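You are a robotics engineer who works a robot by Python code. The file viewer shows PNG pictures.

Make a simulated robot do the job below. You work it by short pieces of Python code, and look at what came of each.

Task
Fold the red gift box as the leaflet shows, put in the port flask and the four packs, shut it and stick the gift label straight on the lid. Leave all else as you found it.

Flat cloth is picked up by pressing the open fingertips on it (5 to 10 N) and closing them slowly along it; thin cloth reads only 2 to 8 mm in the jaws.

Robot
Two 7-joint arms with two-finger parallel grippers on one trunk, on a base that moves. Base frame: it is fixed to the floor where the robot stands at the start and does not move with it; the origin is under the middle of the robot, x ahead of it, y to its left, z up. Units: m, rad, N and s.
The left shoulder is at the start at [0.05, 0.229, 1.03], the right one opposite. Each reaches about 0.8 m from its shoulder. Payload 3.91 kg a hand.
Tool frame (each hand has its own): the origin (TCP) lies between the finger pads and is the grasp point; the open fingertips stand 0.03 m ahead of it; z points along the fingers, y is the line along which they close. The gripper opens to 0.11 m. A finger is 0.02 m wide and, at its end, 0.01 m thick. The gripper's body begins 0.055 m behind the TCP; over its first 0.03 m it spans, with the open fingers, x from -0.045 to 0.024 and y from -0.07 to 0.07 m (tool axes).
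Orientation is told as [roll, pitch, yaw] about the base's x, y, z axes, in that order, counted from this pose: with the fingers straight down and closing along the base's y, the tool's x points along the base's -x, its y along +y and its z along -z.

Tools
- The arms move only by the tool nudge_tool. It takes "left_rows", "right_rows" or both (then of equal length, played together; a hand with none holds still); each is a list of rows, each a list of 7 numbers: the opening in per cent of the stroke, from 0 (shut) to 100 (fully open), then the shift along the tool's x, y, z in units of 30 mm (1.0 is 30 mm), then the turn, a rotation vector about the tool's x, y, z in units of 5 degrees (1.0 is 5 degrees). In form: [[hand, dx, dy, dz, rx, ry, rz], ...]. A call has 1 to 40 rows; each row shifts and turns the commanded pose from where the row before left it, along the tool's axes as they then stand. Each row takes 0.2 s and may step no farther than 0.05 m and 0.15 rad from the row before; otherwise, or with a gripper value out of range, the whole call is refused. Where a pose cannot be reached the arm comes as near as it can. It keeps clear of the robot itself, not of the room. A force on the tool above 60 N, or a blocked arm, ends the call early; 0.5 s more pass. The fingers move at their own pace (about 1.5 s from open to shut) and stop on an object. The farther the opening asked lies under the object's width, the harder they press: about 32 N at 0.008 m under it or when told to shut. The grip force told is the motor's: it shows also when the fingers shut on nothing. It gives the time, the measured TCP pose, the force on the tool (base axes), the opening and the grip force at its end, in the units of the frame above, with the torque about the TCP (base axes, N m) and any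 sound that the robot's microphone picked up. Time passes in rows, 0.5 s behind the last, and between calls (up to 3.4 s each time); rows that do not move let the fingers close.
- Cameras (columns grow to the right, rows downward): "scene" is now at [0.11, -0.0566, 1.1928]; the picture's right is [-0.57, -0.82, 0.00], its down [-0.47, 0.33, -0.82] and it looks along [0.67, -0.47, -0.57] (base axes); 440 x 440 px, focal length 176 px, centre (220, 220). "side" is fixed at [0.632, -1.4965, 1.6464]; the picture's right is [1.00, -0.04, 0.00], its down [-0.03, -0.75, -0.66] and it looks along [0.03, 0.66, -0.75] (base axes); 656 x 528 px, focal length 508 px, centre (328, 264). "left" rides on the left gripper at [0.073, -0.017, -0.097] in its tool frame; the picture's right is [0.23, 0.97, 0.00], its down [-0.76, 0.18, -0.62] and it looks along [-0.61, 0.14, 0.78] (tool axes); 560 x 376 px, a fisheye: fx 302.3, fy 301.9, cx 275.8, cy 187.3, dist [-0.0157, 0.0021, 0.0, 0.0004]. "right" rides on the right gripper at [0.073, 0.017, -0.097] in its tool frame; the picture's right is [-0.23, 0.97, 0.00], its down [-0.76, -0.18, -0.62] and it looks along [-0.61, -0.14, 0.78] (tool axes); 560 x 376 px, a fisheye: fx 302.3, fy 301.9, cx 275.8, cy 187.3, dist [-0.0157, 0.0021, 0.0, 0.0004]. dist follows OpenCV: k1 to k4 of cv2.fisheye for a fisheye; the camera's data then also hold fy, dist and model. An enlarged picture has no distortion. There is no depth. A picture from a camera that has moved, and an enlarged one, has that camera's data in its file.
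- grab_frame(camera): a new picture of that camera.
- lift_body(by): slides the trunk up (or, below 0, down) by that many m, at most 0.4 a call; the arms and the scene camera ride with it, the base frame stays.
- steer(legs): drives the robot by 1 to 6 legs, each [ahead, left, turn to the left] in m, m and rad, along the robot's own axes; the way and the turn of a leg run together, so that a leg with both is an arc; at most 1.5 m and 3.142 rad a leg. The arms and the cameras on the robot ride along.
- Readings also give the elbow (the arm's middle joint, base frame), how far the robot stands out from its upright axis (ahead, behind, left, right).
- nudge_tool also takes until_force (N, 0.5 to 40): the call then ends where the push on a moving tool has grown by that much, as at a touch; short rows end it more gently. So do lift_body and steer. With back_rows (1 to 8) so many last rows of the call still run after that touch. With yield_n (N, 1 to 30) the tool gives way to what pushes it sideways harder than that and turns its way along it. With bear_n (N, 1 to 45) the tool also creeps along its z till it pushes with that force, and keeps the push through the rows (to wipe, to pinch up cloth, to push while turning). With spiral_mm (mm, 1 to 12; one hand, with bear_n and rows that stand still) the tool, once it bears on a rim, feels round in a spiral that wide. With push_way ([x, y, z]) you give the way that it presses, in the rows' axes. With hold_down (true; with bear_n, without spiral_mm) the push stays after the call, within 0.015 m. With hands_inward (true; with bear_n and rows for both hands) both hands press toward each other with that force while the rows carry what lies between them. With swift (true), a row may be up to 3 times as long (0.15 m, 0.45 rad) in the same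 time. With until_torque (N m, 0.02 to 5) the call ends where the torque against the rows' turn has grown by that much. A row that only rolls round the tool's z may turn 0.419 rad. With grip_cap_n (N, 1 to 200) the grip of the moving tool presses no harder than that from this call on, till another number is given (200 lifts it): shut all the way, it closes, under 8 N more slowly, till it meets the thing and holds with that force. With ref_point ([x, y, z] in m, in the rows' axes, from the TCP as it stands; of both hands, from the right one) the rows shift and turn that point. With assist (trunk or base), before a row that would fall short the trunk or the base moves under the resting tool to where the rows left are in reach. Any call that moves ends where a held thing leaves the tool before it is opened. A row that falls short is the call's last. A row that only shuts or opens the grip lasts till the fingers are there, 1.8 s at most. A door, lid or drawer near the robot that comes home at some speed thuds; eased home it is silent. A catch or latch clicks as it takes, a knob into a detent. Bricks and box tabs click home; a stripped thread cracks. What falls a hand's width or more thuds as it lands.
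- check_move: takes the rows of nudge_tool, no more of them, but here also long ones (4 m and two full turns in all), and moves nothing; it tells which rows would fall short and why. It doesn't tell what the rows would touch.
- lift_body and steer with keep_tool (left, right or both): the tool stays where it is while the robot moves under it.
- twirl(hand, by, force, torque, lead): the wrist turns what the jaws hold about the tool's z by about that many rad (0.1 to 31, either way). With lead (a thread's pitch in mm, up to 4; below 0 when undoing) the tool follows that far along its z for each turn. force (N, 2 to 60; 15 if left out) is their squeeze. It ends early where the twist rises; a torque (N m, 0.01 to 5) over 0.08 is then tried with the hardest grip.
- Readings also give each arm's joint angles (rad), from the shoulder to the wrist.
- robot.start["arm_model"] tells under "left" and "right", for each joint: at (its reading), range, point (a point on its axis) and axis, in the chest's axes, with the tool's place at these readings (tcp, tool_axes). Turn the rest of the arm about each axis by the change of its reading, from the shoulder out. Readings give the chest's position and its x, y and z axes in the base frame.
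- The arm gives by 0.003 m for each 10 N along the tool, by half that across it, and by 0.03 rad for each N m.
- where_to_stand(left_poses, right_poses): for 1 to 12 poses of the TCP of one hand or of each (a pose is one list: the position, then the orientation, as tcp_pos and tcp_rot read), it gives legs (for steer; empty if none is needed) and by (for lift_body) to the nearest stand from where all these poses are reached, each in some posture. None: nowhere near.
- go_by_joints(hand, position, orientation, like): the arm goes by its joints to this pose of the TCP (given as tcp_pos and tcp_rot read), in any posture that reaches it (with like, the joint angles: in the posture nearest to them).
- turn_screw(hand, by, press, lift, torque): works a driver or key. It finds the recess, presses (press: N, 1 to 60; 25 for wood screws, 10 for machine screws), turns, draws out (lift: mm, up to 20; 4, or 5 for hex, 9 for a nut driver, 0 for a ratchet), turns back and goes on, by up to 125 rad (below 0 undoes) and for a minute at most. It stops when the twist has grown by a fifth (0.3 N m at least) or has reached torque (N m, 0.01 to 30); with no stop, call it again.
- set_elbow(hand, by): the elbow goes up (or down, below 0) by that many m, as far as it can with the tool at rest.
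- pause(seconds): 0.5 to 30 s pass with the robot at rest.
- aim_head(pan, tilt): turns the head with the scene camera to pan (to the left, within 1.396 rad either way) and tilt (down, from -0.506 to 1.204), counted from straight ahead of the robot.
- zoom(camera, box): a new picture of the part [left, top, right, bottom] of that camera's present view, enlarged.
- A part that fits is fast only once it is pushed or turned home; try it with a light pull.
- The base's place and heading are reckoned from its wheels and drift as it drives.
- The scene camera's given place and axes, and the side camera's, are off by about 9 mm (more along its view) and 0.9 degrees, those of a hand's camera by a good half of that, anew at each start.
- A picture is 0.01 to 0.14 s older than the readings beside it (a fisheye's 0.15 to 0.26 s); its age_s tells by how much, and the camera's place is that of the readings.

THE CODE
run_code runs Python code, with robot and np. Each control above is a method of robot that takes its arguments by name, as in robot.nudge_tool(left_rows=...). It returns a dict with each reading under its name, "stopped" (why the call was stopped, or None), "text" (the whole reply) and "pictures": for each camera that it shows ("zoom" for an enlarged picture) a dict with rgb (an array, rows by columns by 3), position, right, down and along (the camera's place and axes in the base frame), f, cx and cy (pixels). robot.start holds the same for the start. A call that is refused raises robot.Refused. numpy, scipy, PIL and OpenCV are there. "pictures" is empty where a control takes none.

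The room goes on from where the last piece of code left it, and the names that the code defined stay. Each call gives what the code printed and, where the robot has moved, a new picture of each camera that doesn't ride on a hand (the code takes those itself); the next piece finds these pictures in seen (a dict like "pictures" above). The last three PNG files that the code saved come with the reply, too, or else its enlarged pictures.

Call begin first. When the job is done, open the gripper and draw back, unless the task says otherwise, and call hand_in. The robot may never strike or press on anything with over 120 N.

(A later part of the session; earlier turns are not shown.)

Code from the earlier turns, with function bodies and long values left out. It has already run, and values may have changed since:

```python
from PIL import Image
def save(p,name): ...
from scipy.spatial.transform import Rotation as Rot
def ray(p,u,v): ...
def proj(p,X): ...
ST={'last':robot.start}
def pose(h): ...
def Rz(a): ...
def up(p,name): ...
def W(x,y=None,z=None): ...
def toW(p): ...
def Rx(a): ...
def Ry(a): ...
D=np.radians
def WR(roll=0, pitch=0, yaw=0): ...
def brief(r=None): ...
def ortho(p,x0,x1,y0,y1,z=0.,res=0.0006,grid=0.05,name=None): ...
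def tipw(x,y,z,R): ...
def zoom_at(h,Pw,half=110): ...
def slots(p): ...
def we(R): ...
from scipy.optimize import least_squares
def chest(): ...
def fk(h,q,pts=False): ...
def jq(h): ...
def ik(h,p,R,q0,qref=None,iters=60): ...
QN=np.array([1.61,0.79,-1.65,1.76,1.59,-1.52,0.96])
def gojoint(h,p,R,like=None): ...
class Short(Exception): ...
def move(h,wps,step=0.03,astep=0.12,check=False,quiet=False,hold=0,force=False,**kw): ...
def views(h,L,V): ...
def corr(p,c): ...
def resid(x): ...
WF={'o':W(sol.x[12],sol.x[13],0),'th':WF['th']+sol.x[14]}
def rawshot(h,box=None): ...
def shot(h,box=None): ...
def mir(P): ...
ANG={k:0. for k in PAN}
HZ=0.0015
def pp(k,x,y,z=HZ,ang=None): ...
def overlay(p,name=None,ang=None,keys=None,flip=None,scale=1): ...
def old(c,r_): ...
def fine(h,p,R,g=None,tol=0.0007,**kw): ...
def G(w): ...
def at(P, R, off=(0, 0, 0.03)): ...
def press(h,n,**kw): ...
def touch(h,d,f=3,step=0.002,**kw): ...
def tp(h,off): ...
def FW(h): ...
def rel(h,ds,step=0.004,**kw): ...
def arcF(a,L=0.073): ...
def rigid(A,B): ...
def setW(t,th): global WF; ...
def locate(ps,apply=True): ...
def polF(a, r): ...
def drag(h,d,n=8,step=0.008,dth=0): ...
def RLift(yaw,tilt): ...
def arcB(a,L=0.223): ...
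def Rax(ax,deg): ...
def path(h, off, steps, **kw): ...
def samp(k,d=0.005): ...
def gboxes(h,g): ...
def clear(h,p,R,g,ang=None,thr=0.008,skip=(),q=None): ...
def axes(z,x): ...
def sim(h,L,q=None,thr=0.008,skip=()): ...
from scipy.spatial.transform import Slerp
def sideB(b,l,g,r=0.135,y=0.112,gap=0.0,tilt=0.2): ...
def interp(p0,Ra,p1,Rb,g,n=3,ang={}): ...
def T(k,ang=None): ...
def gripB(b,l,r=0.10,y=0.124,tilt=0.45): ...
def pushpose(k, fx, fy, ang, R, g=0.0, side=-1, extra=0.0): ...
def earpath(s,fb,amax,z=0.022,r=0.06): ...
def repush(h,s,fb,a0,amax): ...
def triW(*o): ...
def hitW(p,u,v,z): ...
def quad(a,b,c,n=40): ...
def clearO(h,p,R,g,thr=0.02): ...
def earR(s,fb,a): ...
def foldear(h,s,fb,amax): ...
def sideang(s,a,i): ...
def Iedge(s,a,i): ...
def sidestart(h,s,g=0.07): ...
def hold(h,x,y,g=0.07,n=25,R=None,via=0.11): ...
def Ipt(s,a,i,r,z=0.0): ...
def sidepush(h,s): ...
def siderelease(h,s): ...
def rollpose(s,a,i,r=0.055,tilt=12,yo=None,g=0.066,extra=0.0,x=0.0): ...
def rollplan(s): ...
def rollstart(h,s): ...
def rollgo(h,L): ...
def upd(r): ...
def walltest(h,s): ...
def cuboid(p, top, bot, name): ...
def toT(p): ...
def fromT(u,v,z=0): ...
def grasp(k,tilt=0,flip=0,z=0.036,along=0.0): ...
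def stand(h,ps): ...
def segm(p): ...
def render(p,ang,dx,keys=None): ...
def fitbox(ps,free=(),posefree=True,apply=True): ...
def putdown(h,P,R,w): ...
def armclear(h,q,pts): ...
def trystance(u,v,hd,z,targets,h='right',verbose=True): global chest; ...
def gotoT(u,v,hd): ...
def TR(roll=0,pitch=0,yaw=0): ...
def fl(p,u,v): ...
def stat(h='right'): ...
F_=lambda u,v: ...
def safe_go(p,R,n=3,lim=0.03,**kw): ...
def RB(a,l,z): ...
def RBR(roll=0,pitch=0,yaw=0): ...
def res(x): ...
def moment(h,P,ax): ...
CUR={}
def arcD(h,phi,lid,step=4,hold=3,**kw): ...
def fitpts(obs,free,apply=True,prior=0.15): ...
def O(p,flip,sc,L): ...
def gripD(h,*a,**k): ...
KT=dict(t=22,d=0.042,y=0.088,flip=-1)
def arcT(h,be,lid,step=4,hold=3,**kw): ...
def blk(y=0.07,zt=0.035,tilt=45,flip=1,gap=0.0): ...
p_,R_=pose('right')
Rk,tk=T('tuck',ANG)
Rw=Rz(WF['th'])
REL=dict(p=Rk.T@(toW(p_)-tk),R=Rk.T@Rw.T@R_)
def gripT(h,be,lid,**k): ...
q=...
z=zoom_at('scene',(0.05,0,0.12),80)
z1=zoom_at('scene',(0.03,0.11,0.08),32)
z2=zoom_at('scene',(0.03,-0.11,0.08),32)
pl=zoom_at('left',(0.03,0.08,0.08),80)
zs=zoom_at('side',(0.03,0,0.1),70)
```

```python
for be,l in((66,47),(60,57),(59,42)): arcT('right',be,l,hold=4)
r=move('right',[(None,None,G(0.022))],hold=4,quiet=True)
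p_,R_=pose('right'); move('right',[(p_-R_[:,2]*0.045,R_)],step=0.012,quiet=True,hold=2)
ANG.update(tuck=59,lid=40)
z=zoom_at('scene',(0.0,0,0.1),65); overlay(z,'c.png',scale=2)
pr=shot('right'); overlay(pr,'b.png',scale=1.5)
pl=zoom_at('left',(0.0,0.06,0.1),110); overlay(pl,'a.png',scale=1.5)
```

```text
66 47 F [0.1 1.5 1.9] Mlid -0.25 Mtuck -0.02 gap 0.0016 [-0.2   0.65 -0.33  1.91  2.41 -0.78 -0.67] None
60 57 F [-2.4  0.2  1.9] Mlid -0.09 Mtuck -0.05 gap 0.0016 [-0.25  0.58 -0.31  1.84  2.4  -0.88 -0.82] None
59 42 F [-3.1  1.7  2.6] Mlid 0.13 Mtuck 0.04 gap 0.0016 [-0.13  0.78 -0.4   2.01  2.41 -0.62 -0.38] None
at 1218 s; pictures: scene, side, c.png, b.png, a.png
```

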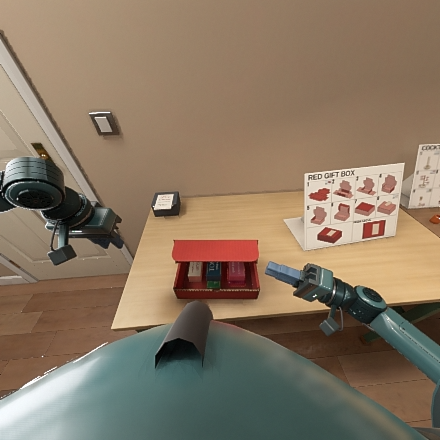

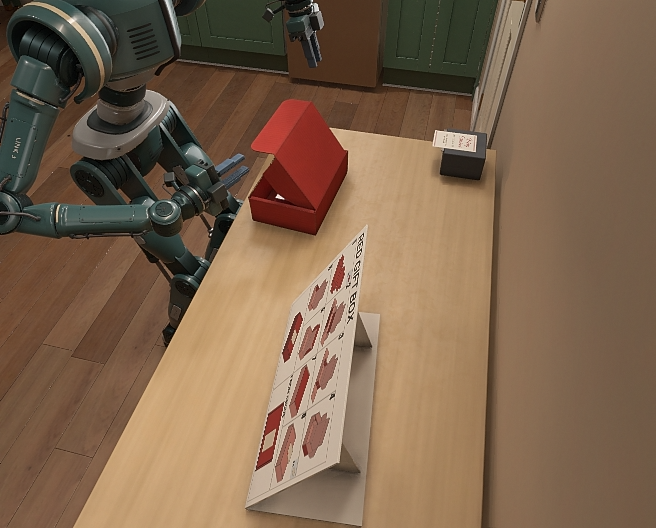

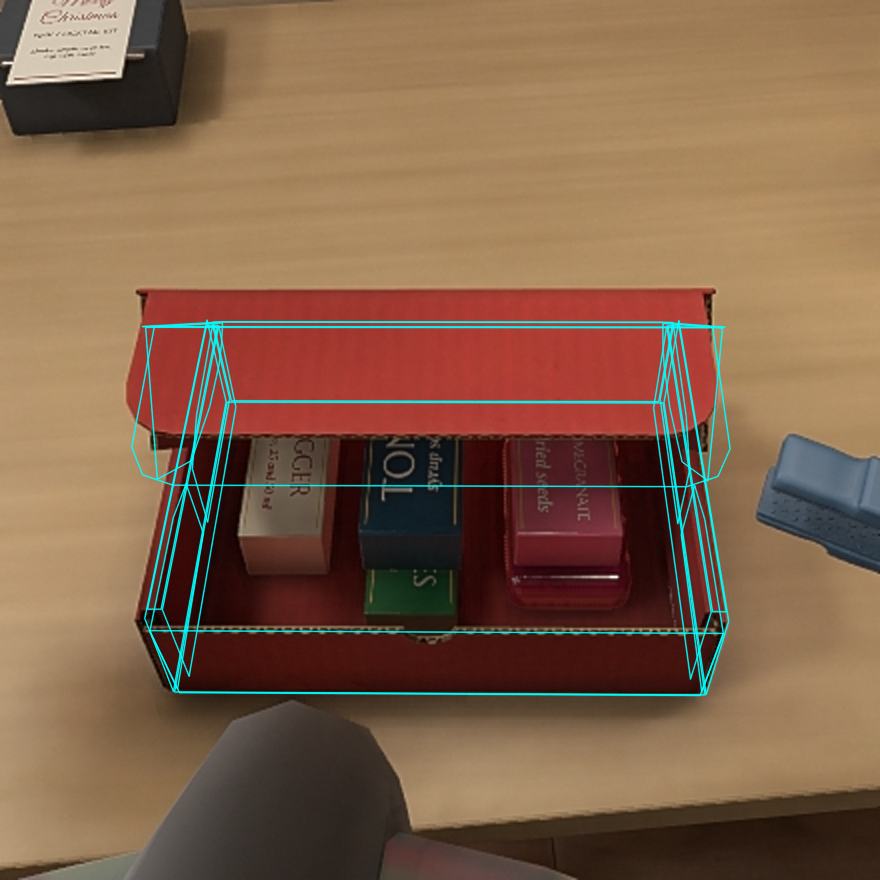

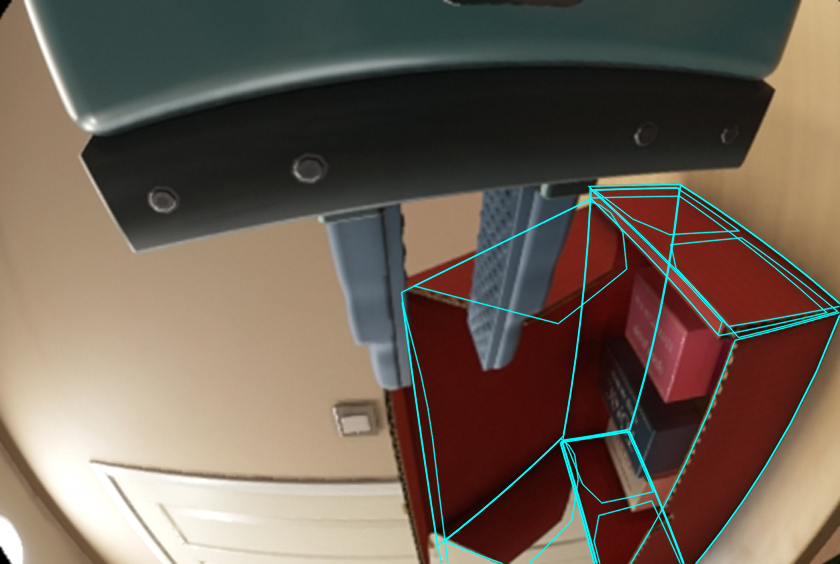

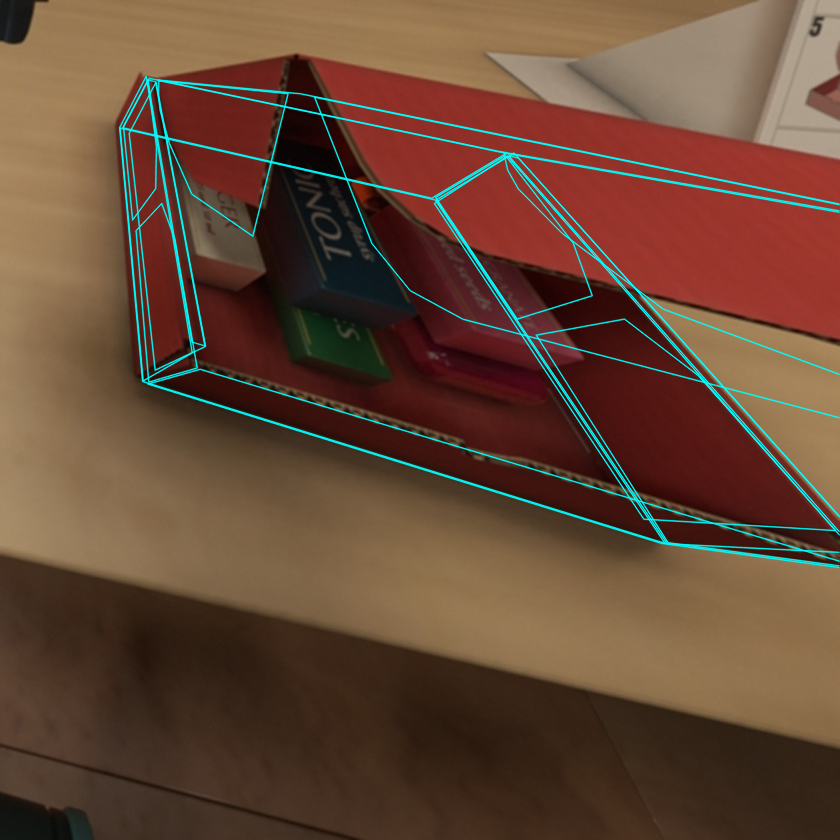

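```python
ANG.update(lid=34,tuck=58)
obs=O(z,0,2,[('lid',.32,.118,138,292),('lid',.32,-.118,715,290),('F',-.157,-.1245,725,630),('F',-.157,.1245,141,628),('base',-.084,-.127,706,692),('base',-.084,.127,171,690),('tuck',.387,.095,175,434),('tuck',.387,-.095,668,435),('DL',.291,.182,154,446),('DR',.291,-.182,704,448)])
obs+=O(pl,1,1.5,[('lid',.32,.118,296,56),('DL',.291,.182,261,201)])
fitpts(obs,('lid','tuck','F','DL','DR'))
overlay(z,'c.png',scale=1.5); overlay(pl,'a.png'); overlay(pr,'b.png')
def vpose(be,lid,aA=0.045,aB=0.045,y=0.03,eA=0.,eB=0.):
    A={**ANG,'tuck':be,'lid':lid}
    PA=pp('lid',0.32-aA,y,-eA,A); PB=pp('tuck',0.32+aB,y,-eB,A)
    g=np.linalg.norm(PA-PB); u=(PA-PB)/g; zz=np.array([u[2],0,-u[0]])
    R=axes(zz,[0,-1,0]); return at((PA+PB)/2,R),R,g,A
def tipx(be,lid):
    A={**ANG,'tuck':be,'lid':lid}; return pp('tuck',0.387,0,0,A)[[0,2]].round(4)
print('front wall inner top',pp('F',-0.157,0,0.003))
q=QN
for be,lid in((58,34),(70,42),(85,52),(100,60),(104,64),(104,67),(104,70),(102,72),(100,74)):
    p1,R1,g,A=vpose(be,lid); q,e,a=ik('right',p1,R1,q,iters=80)
    print(be,lid,'tip',tipx(be,lid),'g %.3f'%g,q.round(2),round(e,3),clear('right',p1,R1,g,A,0.012,skip=[('tip','tuck'),('tip','lid'),('fin','tuck'),('fin','lid')],q=q))
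for tilt in(35,50):
    p_,R_=blk(tilt=tilt,flip=-1,y=0.06); q,e,a=ik('left',p_,R_,jq('left'),iters=100)
    print(tilt,q.round(2),round(e,3),round(a,2),clear('left',p_,R_,0,thr=0.012,q=q,skip=[('tip','*')]))
```

```text
shift mm [1.5 1.9] deg 0.04 {'lid': 34.6, 'tuck': 62.3, 'F': 86.1, 'DL': 92.4, 'DR': 93.2}
res mm [[0.9, -2.5], [1.3, -1.6], [-3.0, 0.5], [2.5, 0.4], [-2.8, -0.2], [0.2, -0.5], [-2.2, 1.0], [4.9, 1.0], [0.4, 0.3], [0.0, -0.1], [0.9, 1.4], [0.9, -2.8]]
front wall inner top [-0.088   0.      0.0749]
58 34 tip [-0.0753  0.2092] g 0.081 [ 1.52  0.02 -1.63  1.07  1.96 -1.72 -0.5 ] 0.0 []
70 42 tip [-0.0891  0.1721] g 0.076 [ 1.53  0.12 -1.66  1.41  1.76 -1.54 -0.29] 0.0 []
85 52 tip [-0.0928  0.1268] g 0.069 [ 1.52  0.16 -1.72  1.71  1.41 -1.42  0.  ] 0.0 []
100 60 tip [-0.0831  0.0932] g 0.061 [ 1.46  0.15 -1.79  1.88  1.04 -1.46  0.25] 0.0 []
104 64 tip [-0.0795  0.0803] g 0.059 [ 1.42  0.13 -1.83  1.92  0.89 -1.5   0.33] 0.0 []
104 67 tip [-0.0796  0.0717] g 0.059 [ 1.38  0.12 -1.85  1.94  0.8  -1.54  0.36] 0.0 []
104 70 tip [-0.0793  0.0632] g 0.059 [ 1.33  0.12 -1.86  1.95  0.7  -1.58  0.38] 0.0 [('tip+', 'F', 5)]
102 72 tip [-0.0811  0.0578] g 0.060 [ 1.31  0.12 -1.86  1.95  0.66 -1.59  0.38] 0.0 [('tip+', 'F', 0)]
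100 74 tip [-0.0828  0.0523] g 0.061 [ 1.27  0.12 -1.86  1.95  0.61 -1.61  0.38] 0.0 [('tip+', 'F', -4)]
35 [ 0.72  0.35 -0.7   0.95  1.65 -1.25  0.06] 0.0 0.0 [('fin+', 'B', 0), ('blk+', 'B', -1), ('fin-', 'B', 0), ('blk-', 'B', 1), ('palm', 'B', 8), ('fin+', 'lid', 0), ('blk+', 'lid', 0), ('fin-', 'lid', 0), ('blk-', 'lid', 1), ('palm', 'lid', 3), ('cam', 'lid', 11), ('fin+', 'eBL', 0), ('blk+', 'eBL', -1), ('fin-', 'eBL', 6), ('blk-', 'eBL', 6), ('palm', 'eBL', 9), ('fin+', 'SL', 0), ('blk+', 'SL', -1), ('fin-', 'SL', 7), ('blk-', 'SL', 4), ('palm', 'SL', 5), ('fin+', 'PL', 4), ('blk+', 'PL', 3), ('fin-', 'PL', 4), ('blk-', 'PL', 3), ('palm', 'PL', 5), ('fin+', 'IL', 4), ('blk+', 'IL', 3), ('fin-', 'IL', 4), ('blk-', 'IL', 3), ('palm', 'IL', 10), ('fin+', 'DL', 3), ('blk+', 'DL', 2), ('fin-', 'DL', 3), ('blk-', 'DL', 2), ('palm', 'DL', 3), ('cam', 'DL', 11)]
50 [ 0.85  0.42 -0.98  1.1   1.55 -1.17  0.34] 0.0 0.0 [('fin+', 'B', 0), ('blk+', 'B', 4), ('fin-', 'B', 0), ('fin+', 'lid', 0), ('blk+', 'lid', 2), ('fin-', 'lid', 0), ('blk-', 'lid', 8), ('palm', 'lid', 2), ('cam', 'lid', -11), ('stalk', 'lid', 8), ('fin+', 'eBL', 10), ('blk+', 'eBL', 9), ('fin+', 'SL', 10), ('blk+', 'SL', 8), ('palm', 'SL', 9), ('fin+', 'PL', 6), ('blk+', 'PL', 5), ('palm', 'PL', 9), ('fin+', 'IL', 6), ('blk+', 'IL', 5), ('fin+', 'DL', 4), ('blk+', 'DL', 2), ('palm', 'DL', 3), ('cam', 'DL', -12), ('stalk', 'DL', 8)]
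at 1218 s; pictures: c.png, a.png, b.png
```

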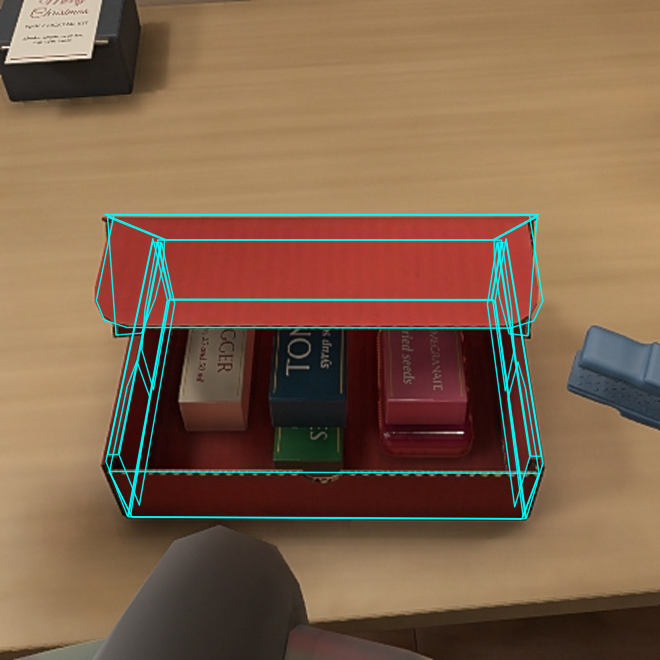

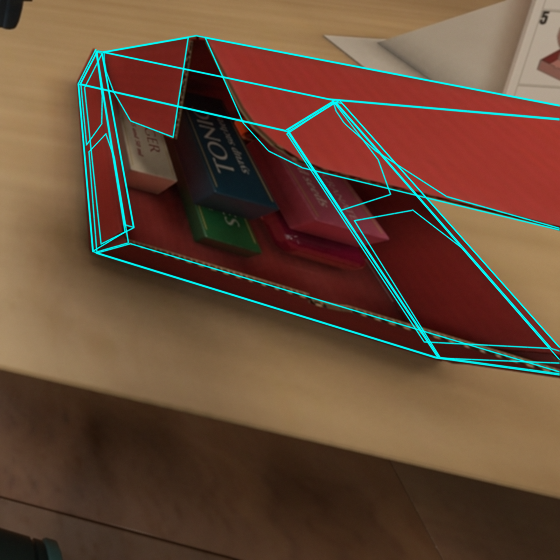

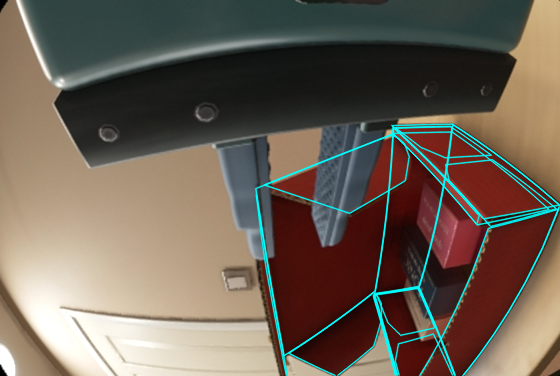

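```python
Rb=axes([-0.12,-np.cos(D(35)),-np.sin(D(35))],[-1,0,0])
Pb=np.array([0.0855+0.010,0.062,0.038])
for dx in(0.02,0.0): 
    q,e,a=ik('left',at(Pb+[dx,0,0],Rb),Rb,jq('left'),iters=100); print(q.round(2),round(e,3),clear('left',at(Pb+[dx,0,0],Rb),Rb,0,thr=0.012,q=q))
move('left',[(at((0.08,0.20,0.12),Rb),Rb,0),(at((0.11,0.14,0.08),Rb),Rb),(at(Pb+[0.015,0,0],Rb),Rb)],step=0.02,quiet=True,until_force=8); brief()
pl=shot('left'); overlay(pl,'a.png',scale=1.5)
```

```text
[ 0.91  0.21 -0.71  0.54  1.66 -1.42 -0.12] 0.0 []
[ 0.82  0.3  -0.75  0.77  1.7  -1.38 -0.02] 0.0 [('tip+', 'B', 0), ('fin+', 'B', 1), ('blk+', 'B', 5), ('tip-', 'B', 0), ('fin-', 'B', 1), ('blk-', 'B', 8), ('fin+', 'lid', 5), ('blk+', 'lid', 8), ('tip-', 'lid', 12), ('fin-', 'lid', 3), ('blk-', 'lid', 8), ('fin+', 'eBL', 6), ('blk+', 'eBL', 6), ('fin-', 'eBL', 10), ('blk-', 'eBL', 10), ('fin+', 'SL', 6), ('blk+', 'SL', 6), ('fin-', 'SL', 9), ('blk-', 'SL', 8), ('palm', 'SL', 10), ('fin+', 'PL', 10), ('blk+', 'PL', 10), ('fin-', 'PL', 11), ('blk-', 'PL', 10), ('palm', 'PL', 11), ('fin+', 'IL', 10), ('blk+', 'IL', 10), ('fin-', 'IL', 10), ('blk-', 'IL', 10), ('fin+', 'DL', 9), ('blk+', 'DL', 9), ('fin-', 'DL', 9), ('blk-', 'DL', 9)]
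t 1232.3 stop: None chest [0.1804, -0.3164, 1.1917] 
  l tcp [0.1137 0.0869 0.0544] tip [0.1101 0.0625 0.0374] rpy [-55.3   4.   -5.6] F [-0.5 -0.2  0.8] gap 0.0001 23.2
  r tcp [-0.094  -0.1573  0.1824] tip [-0.0827 -0.1296  0.1845] rpy [ 94.  -10.1 -22.9] F [-0.3 -0.6  0.3] gap 0.0217 0.1
  >> stops so far: 1
at 1232 s; pictures: scene, side, a.png
```

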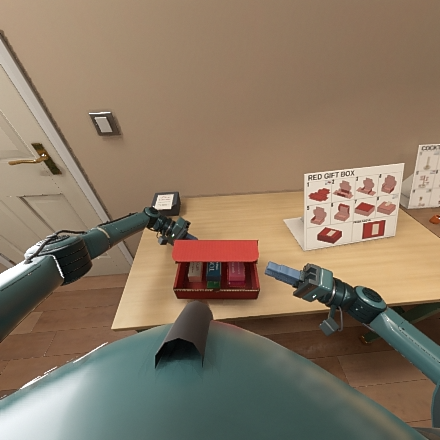

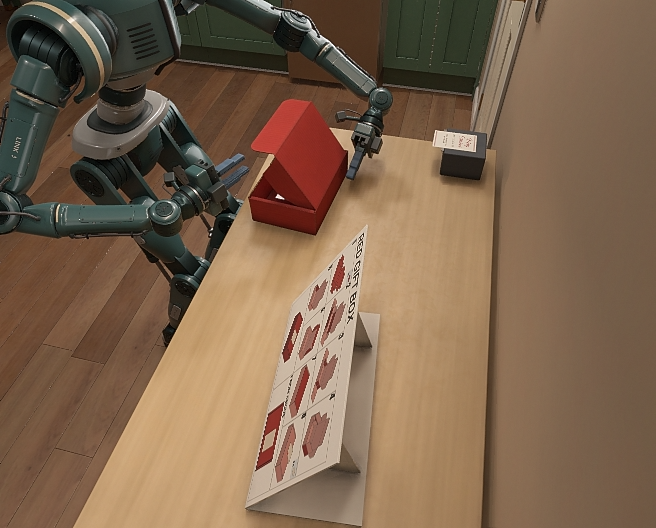

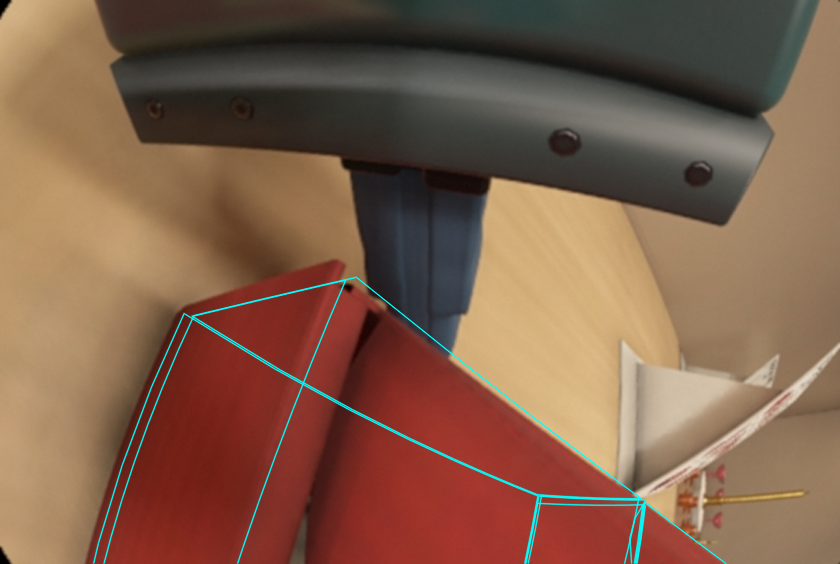

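```python
move('left',[(at(Pb+[0.004,0,0],Rb),Rb)],step=0.004,quiet=True); fine('left',at(Pb,Rb),Rb); print(FW('left'),tp('left',(0,0,0.03)))
YV=0.025
p1,R1,g,A=vpose(ANG['tuck'],ANG['lid'],y=YV); print(g)
pr0,Rr0=pose('right'); Rm=Slerp([0,1],Rot.from_matrix([Rr0,R1]))(0.5).as_matrix()
wps=[(pr0+Rz(WF['th'])@[0,-0.04,0.06],Rr0),(W(-0.04,-0.14,0.32),Rm,G(g)),(p1-R1[:,2]*0.04,R1)]
q=jq('right'); pa,Ra=pr0,Rr0
for w in wps:
    sl=Slerp([0,1],Rot.from_matrix([Ra,w[1]]))
    for s_ in(0.33,0.66,1):
        pq=pa+(w[0]-pa)*s_; Rq=sl(s_).as_matrix(); q,e,a=ik('right',pq,Rq,q,iters=40); print(q.round(2),round(e,3),clear('right',pq,Rq,g,thr=0.02,q=q))
    pa,Ra=w[0],w[1]
move('right',wps,check=True)
```

```text
[ 0.9 -0.1 -0.4] [0.0959 0.0609 0.0378]
0.07908030417617148
[-0.32  0.37  0.16  2.05  1.97 -1.14 -0.01] 0.0 []
[-0.3   0.33  0.25  2.09  1.94 -1.22  0.09] 0.0 []
[-0.28  0.34  0.3   2.12  1.95 -1.25  0.16] 0.0 []
[-0.01  0.59  0.11  2.05  1.99 -1.32  0.16] 0.0 []
[ 0.38  0.78 -0.23  1.94  2.06 -1.41  0.11] 0.0 []
[ 0.9   0.83 -0.69  1.78  2.13 -1.52  0.02] 0.0 []
[ 1.27  0.65 -1.14  1.61  2.1  -1.56 -0.13] 0.0 []
[ 1.49  0.38 -1.44  1.38  2.06 -1.63 -0.3 ] 0.0 []
[ 1.59  0.03 -1.63  1.06  1.98 -1.74 -0.51] 0.0 []
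every row is in reach
at 1235 s; pictures: scene, side
```

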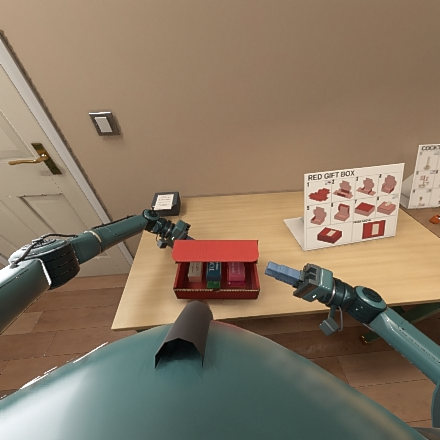

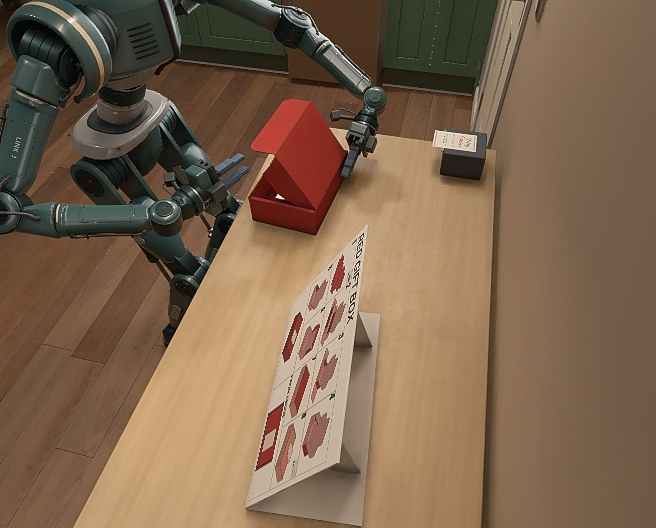

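```python
move('right',wps,step=0.025,quiet=True); fine('right',p1-R1[:,2]*0.012,R1); print(jq('right'),tp('left',(0,0,0.03)))
pr=shot('right',[130,30,430,330]); overlay(pr,'a.png',scale=1.5)
zs=zoom_at('side',(0.0,0,0.15),70); save(zs,'b.png')
```

```text
[ 1.445  0.047 -1.471  1.126  1.796 -1.791 -0.449] [0.0961 0.0611 0.038 ]
at 1240 s; pictures: scene, side, a.png, b.png
```

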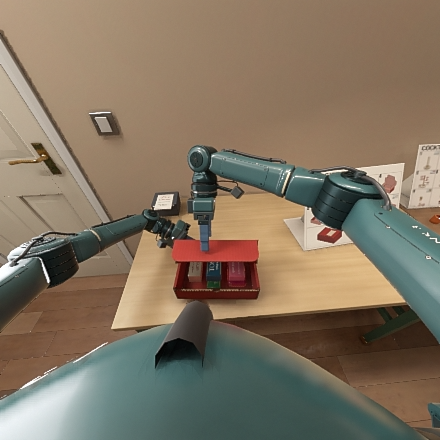

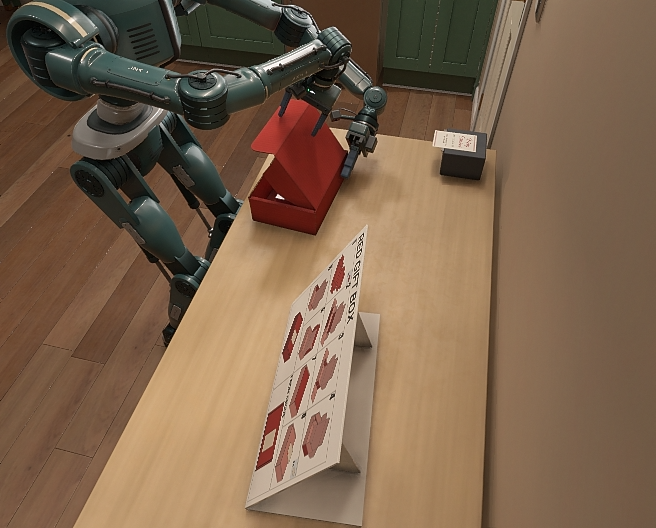

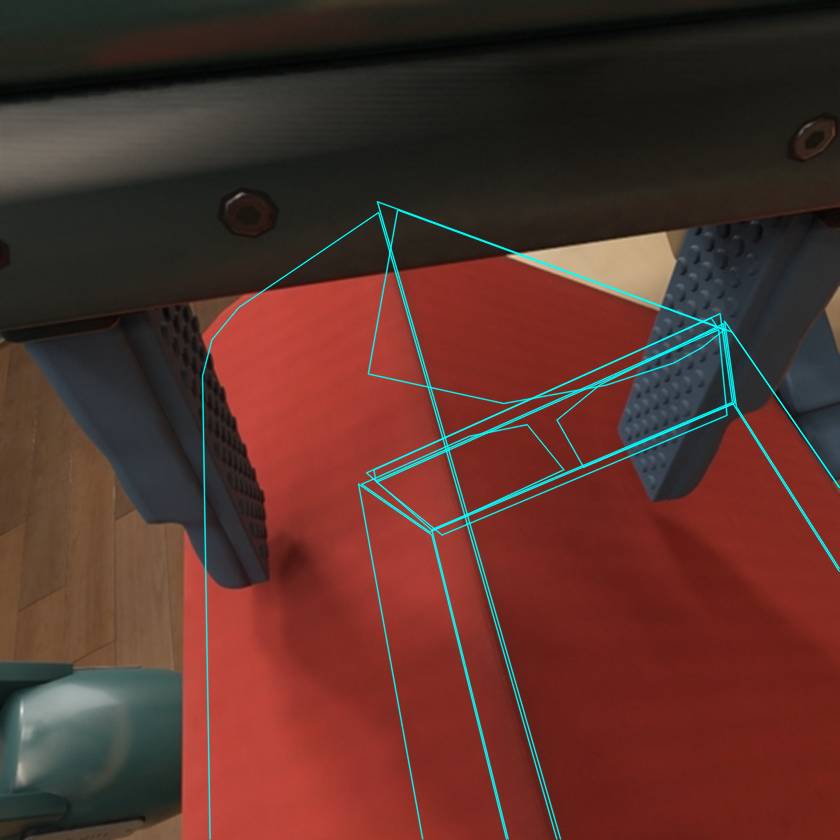

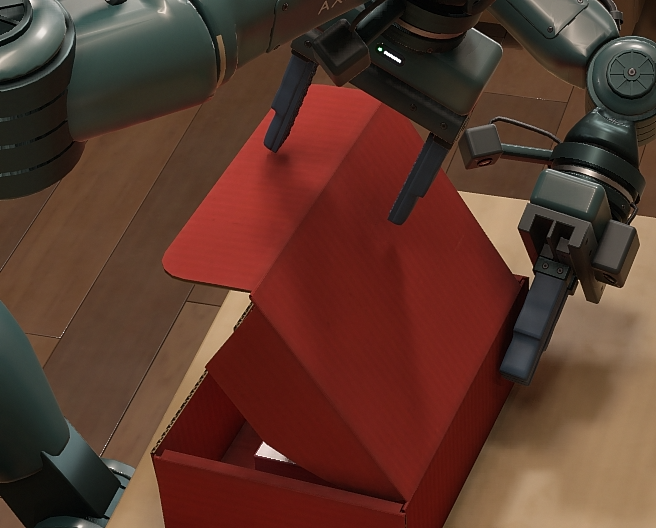

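```python
def vgo(be,lid,step=2.5,hold=4,**kw):
    b0,l0=CUR['v']; n=max(1,int(np.ceil(max(abs(be-b0),abs(lid-l0))/step)))
    g=vpose(be,lid,y=YV)[2]
    wps=[vpose(b0+(be-b0)*s_,l0+(lid-l0)*s_,y=YV)[:2]+(G(g),) for s_ in np.linspace(0,1,n+1)[1:]]
    r=move('right',wps,hold=hold,quiet=True,**kw); CUR['v']=(be,lid)
    Rw=Rz(WF['th']).T
    print(be,lid,'FR',(Rw@r['right_mean force']).round(1) if 'right_mean force' in r else FW('right'),'FL',(Rw@r['left_mean force']).round(1) if 'left_mean force' in r else FW('left'),'gap %.4f want %.4f'%(r['right_finger_gap'],g),r['right_finger_force'],'err',((toW(pose('right')[0])-toW(wps[-1][0]))*1000).round(1),'L',tp('left',(0,0,0.03)),r['stopped'])
    return r
move('right',[(p1,R1)],step=0.004,quiet=True)
CUR['v']=(ANG['tuck'],ANG['lid'])
vgo(72,42); vgo(84,50)
A={**ANG,'tuck':84,'lid':50}
pr=shot('right',[130,30,430,330]); overlay(pr,'a.png',A,scale=1.5)
zs=zoom_at('side',(0.0,0,0.12),70); save(zs,'b.png')
z=zoom_at('scene',(0.0,0,0.1),65); overlay(z,'c.png',A,scale=1.5)
```

```text
72 42 FR [-1.6  0.1  1.7] FL [-0.2 -0.  -0.2] gap 0.0753 want 0.0752 0.8 err [-0.2 -0.3 -0.4] L [0.096  0.0613 0.038 ] None
84 50 FR [-2.5  0.1  2.6] FL [ 0.5  0.2 -0.1] gap 0.0696 want 0.0696 1.8 err [-0.8  1.5 -0.3] L [0.0961 0.0612 0.0381] None
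at 1245 s; pictures: scene, side, a.png, b.png, c.png
```

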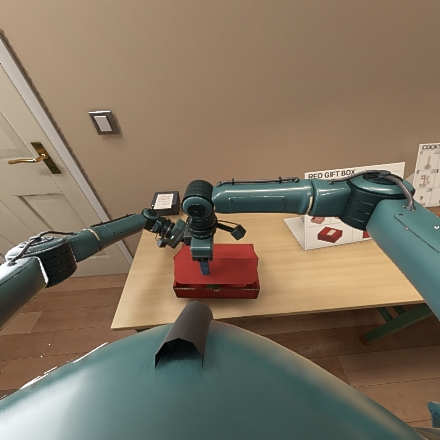

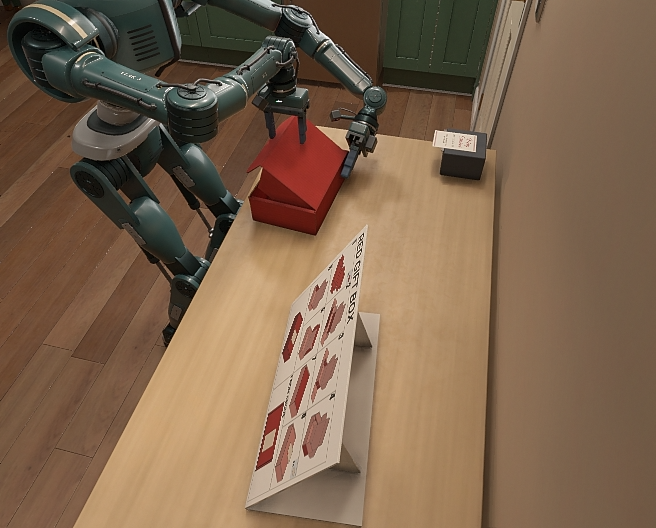

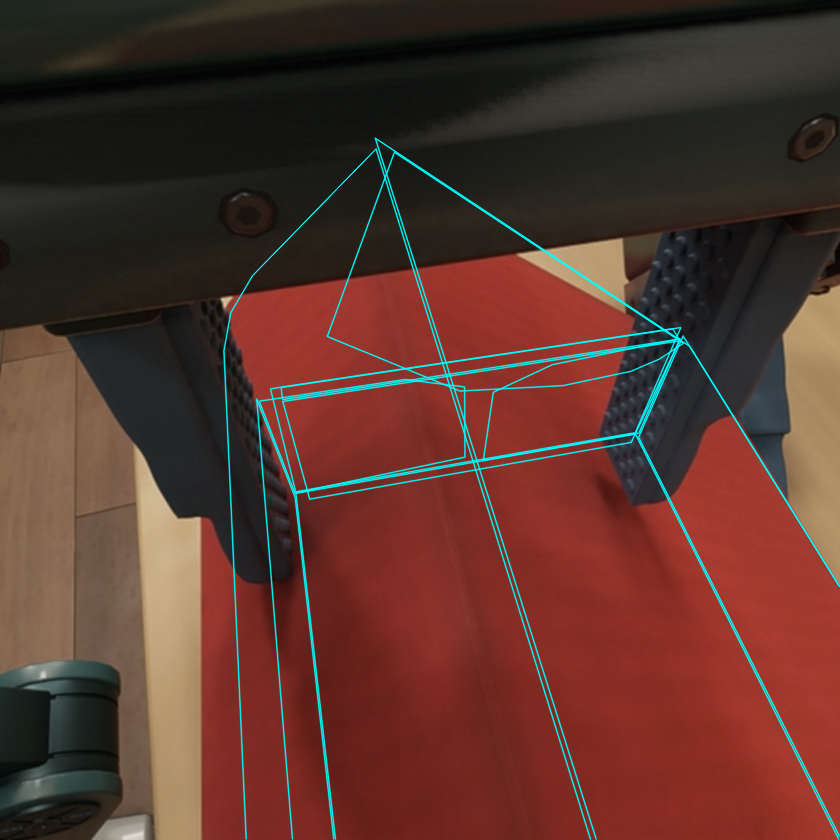

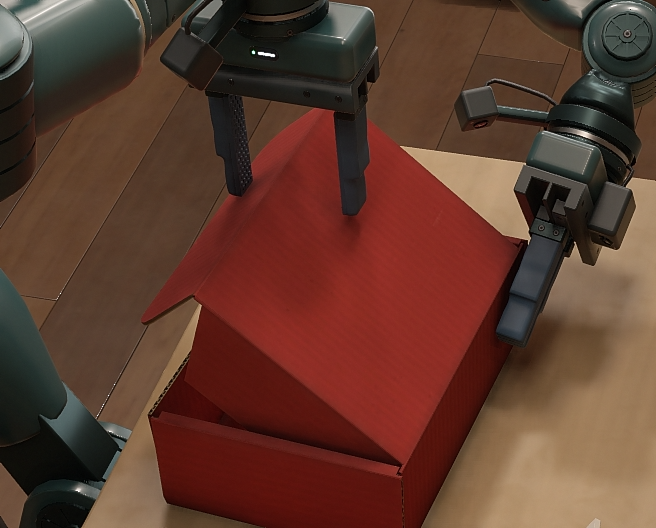

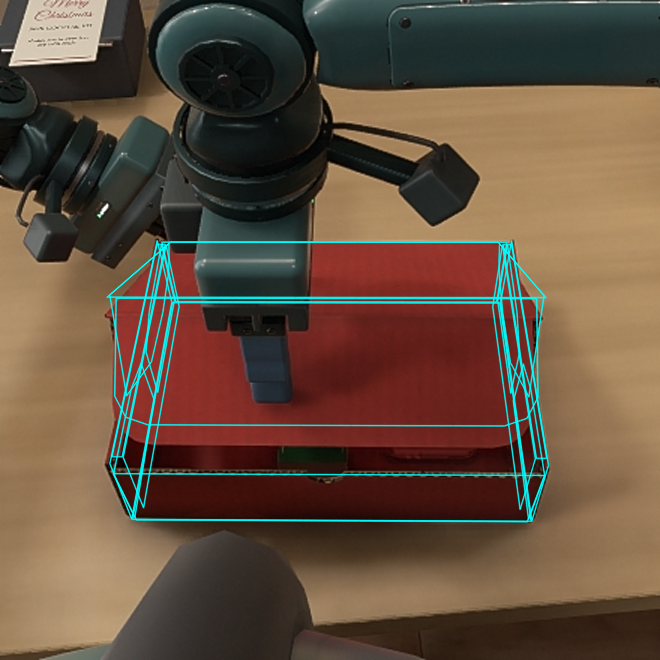

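```python
def fitang(obs,lines,free,A0):
    # lines: (p,k,(fx,fy),(fx,fy),z,u,v): pixel lies on the projected segment
    def f(x):
        A={**A0,**dict(zip(free,x))}; out=[]
        for p,k,fx,fy,u,v in obs:
            P=W(pp(k,fx,fy,HZ,A)); out+=list((proj(p,P)[0]-[u,v])*np.linalg.norm(P-p['position'])/p['f']*1000)
        for p,k,a,b,zz,u,v in lines:
            Pa,Pb_=W(pp(k,*a,zz,A)),W(pp(k,*b,zz,A)); o,d=ray(p,u,v); n=np.cross(d,Pb_-Pa); n/=np.linalg.norm(n); out.append((Pa-o)@n*1000)
        return out
    s=least_squares(f,[A0[k] for k in free]); print(dict(zip(free,s.x.round(1))),np.round(s.fun,1)); return {**A0,**dict(zip(free,s.x))}
fl_=lambda p,u,v,sc:(p['rgb'].shape[1]-u/sc,p['rgb'].shape[0]-v/sc)
lines=[(pr,'tuck',(.387,-.09),(.387,.09),0,*fl_(pr,202,700,1.5)),(pr,'lid',(.32,-.09),(.32,.09),0,*fl_(pr,472,640,1.5)),(pr,'lid',(.2,.118),(.3,.118),0,*fl_(pr,570,287,1.5)),(z,'tuck',(.387,-.09),(.387,.09),0.0015,330/1.5,446/1.5)]
A=fitang(O(z,0,1.5,[('lid',.32,.118,107,315),('lid',.32,-.118,543,316)]),lines,('lid','tuck'),A)
gap=ST['last']['right_finger_gap']
def loc(k,P,A): Rk,tk=T(k,A); return Rk.T@(P-tk)
print('B tip in tuck',loc('tuck',tp('right',(0,gap/2,0.03)),A),'A tip in lid',loc('lid',tp('right',(0,-gap/2,0.03)),A))
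print(tipx(A['tuck'],A['lid']))
overlay(pr,'a.png',A,scale=1.5); overlay(z,'c.png',A,scale=1.5)
```

```text
{'lid': np.float64(53.8), 'tuck': np.float64(79.0)} [ 0.4  1.1  1.5  0.9 -0.   1.5  2.3  0. ]
B tip in tuck [ 0.3551  0.0266 -0.0013] A tip in lid [ 0.2751  0.0265 -0.007 ]
[-0.0992  0.1262]
at 1245 s; pictures: a.png, c.png
```

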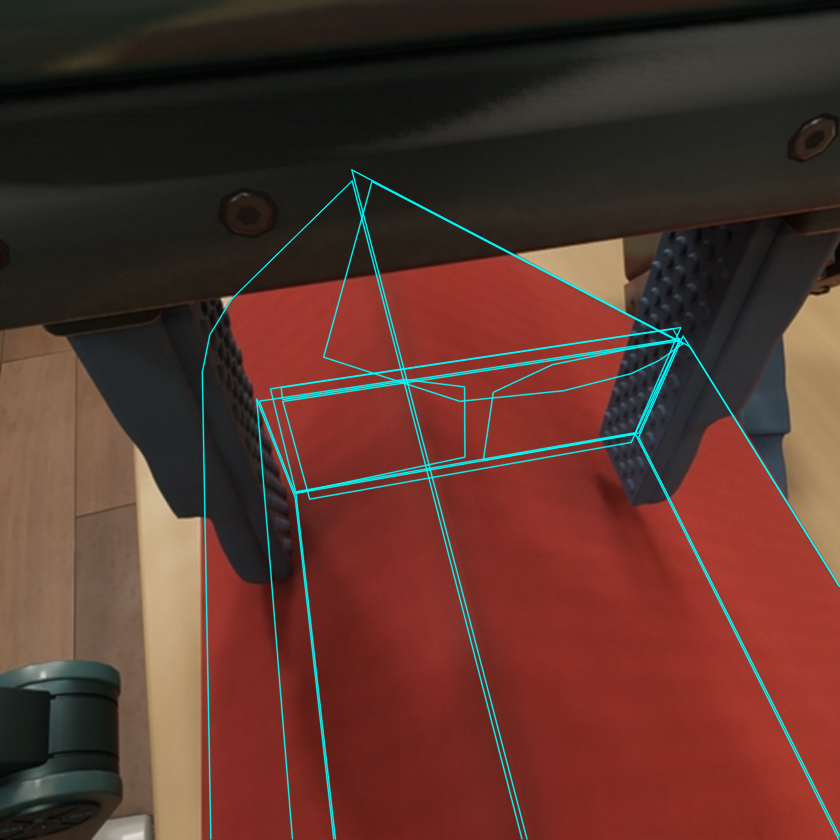

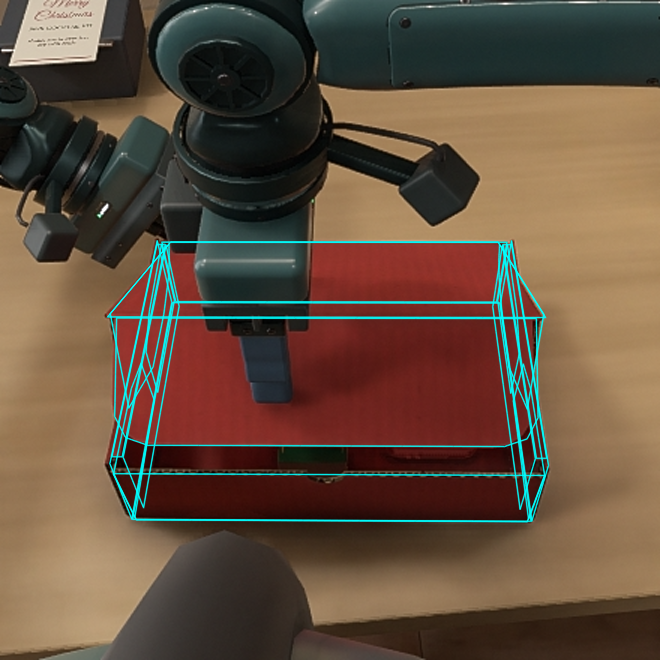

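```python
_vp=vpose
VP=dict(aA=0.043,aB=0.037,eA=0.0,eB=0.0008)
def vpose(be,lid,y=0.03): return _vp(be,lid,y=y,**VP)
CUR['v']=(80,52.5)
vgo(90,54); vgo(99,56)
A={**ANG,'tuck':99,'lid':56}
def look(A):
    global pr,zs,z
    pr=shot('right',[130,30,430,330]); overlay(pr,'a.png',A,scale=1.5)
    zs=zoom_at('side',(-0.02,-0.03,0.09),55); save(zs,'b.png')
    z=zoom_at('scene',(0.0,0,0.1),65); overlay(z,'c.png',A,scale=1.5)
look(A)
```

```text
90 54 FR [-4.4  0.4  2.7] FL [ 1.5 -0.1  0.1] gap 0.0604 want 0.0602 2.3 err [-0.3 -0.8  1.3] L [0.0962 0.0612 0.0382] None
99 56 FR [-5.3  1.2  3.1] FL [ 2.7 -0.2  0.1] gap 0.0569 want 0.0558 2.8 err [-0.5  0.1 -0.2] L [0.0965 0.0612 0.0381] None
at 1248 s; pictures: scene, side, a.png, b.png, c.png
```

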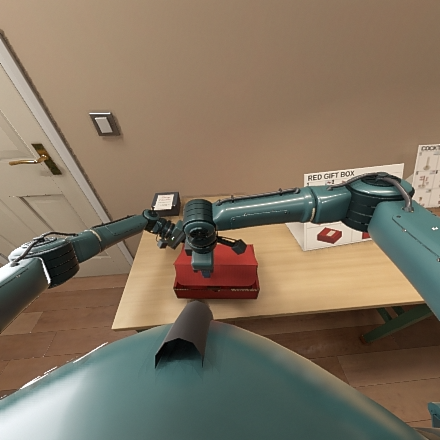

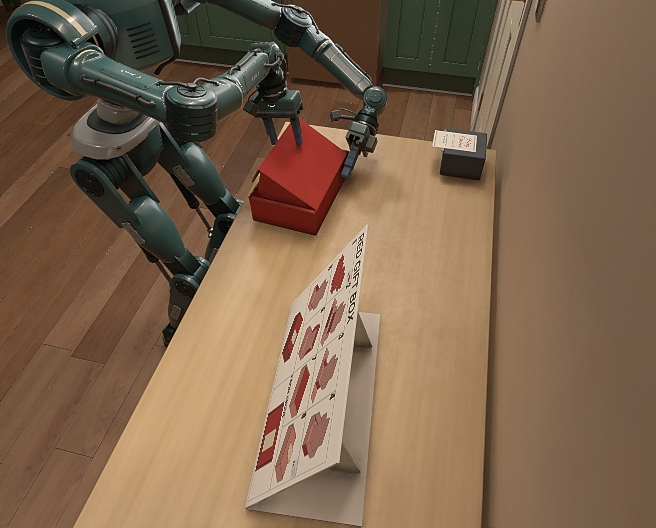

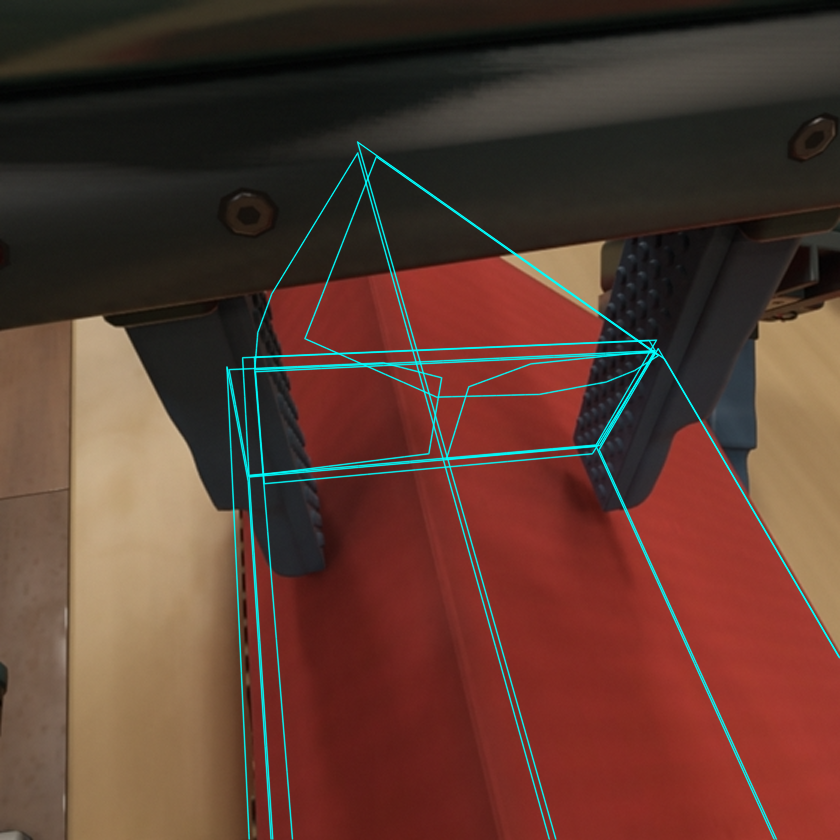

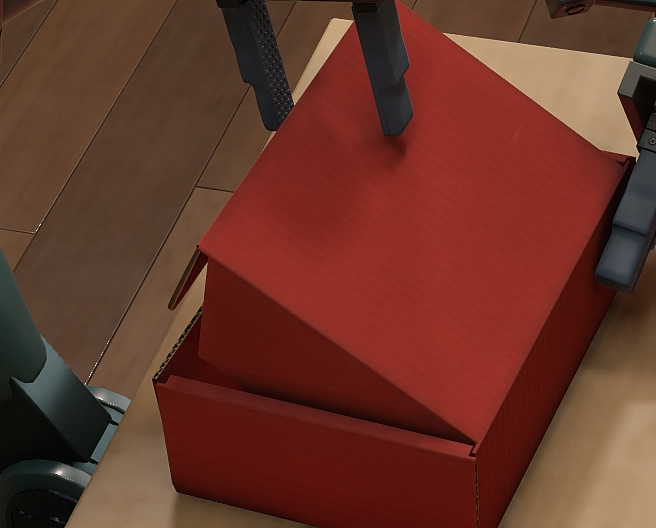

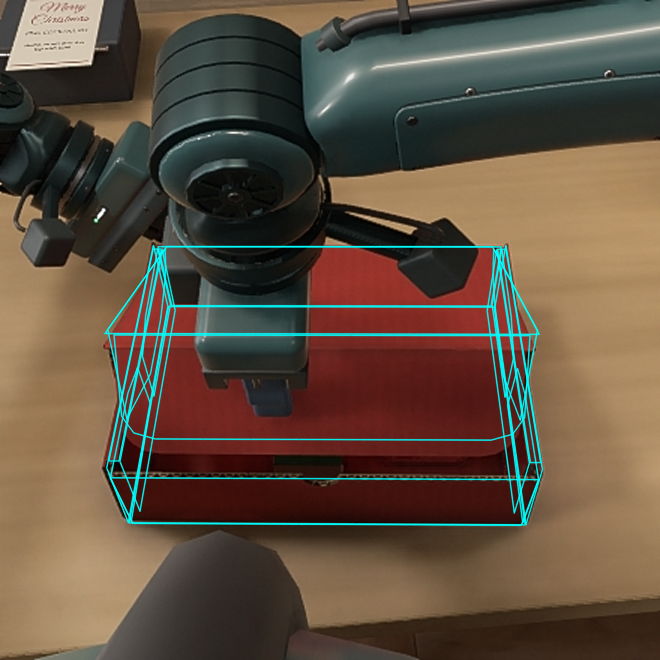

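```python
pz=shot('right',[300,10,420,130]); up(pz,'a.png')
lines=[(pr,'lid',(.32,-.09),(.32,.09),0,*fl_(pr,455,640,1.5)),(pr,'lid',(.2,.118),(.3,.118),0,*fl_(pr,550,287,1.5)),(z,'tuck',(.387,-.09),(.387,.09),0.0015,330/1.5,455/1.5),(pr,'tuck',(.387,-.09),(.387,.09),0,*fl_(pr,255,750,1.5))]
A=fitang(O(z,0,1.5,[('lid',.32,.118,105,346),('lid',.32,-.118,537,348)]),lines,('lid','tuck'),A)
gap=ST['last']['right_finger_gap']
print('B tip in tuck',loc('tuck',tp('right',(0,gap/2,0.03)),A),'A tip in lid',loc('lid',tp('right',(0,-gap/2,0.03)),A))
print(tipx(A['tuck'],A['lid']))
overlay(pz,'b.png',A,keys=['F','tuck'])
print(hitW(z,330/1.5,476/1.5,0.075),hitW(z,150/1.5,474/1.5,0.075),hitW(z,500/1.5,477/1.5,0.075))
```

```text
{'lid': np.float64(58.9), 'tuck': np.float64(95.5)} [ 0.5  1.   1.   0.3  1.1  0.3  0.7 -0.5]
B tip in tuck [ 0.3496  0.0252 -0.0003] A tip in lid [ 0.2767  0.0251 -0.0059]
[-0.0874  0.0988]
[-0.088  -0.0037  0.075 ] [-0.0872  0.1016  0.075 ] [-0.0882 -0.1024  0.075 ]
at 1248 s; pictures: a.png, b.png
```

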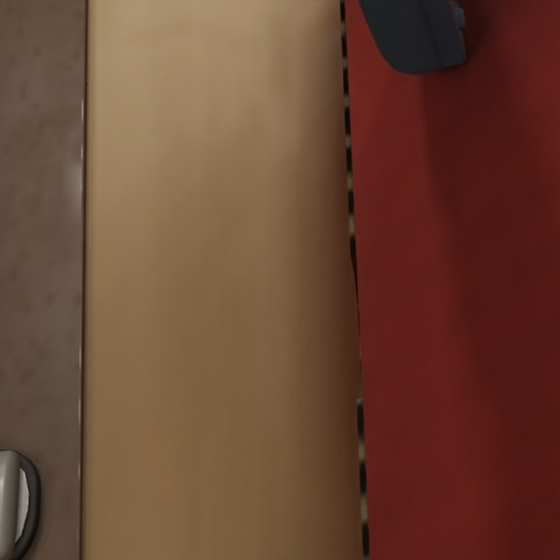

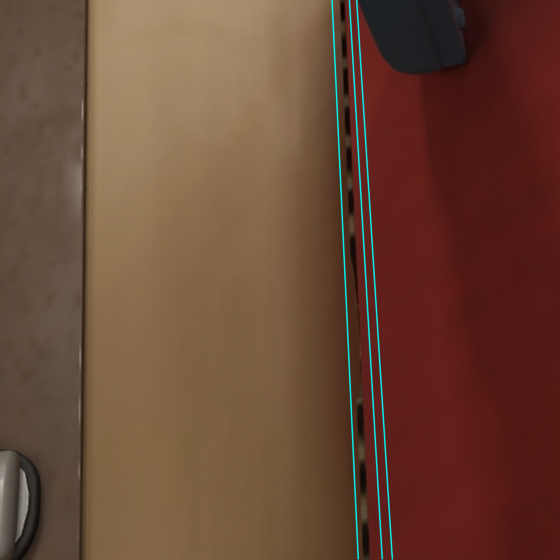

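```python
VP.update(aA=0.040,aB=0.030,eA=0.001,eB=0.0)
CUR['v']=(95.5,58.9)
vgo(104,60)
A={**ANG,'tuck':104,'lid':60}
look(A)
pz=shot('right',[270,10,390,130]); overlay(pz,'a.png',A,keys=['F','tuck'])
```

```text
104 60 FR [-5.1 -1.4  3.1] FL [2.6 0.1 0.2] gap 0.0485 want 0.0476 1.6 err [ 0.   0.4 -0.8] L [0.0965 0.0612 0.0381] None
at 1250 s; pictures: scene, side, b.png, c.png, a.png
```

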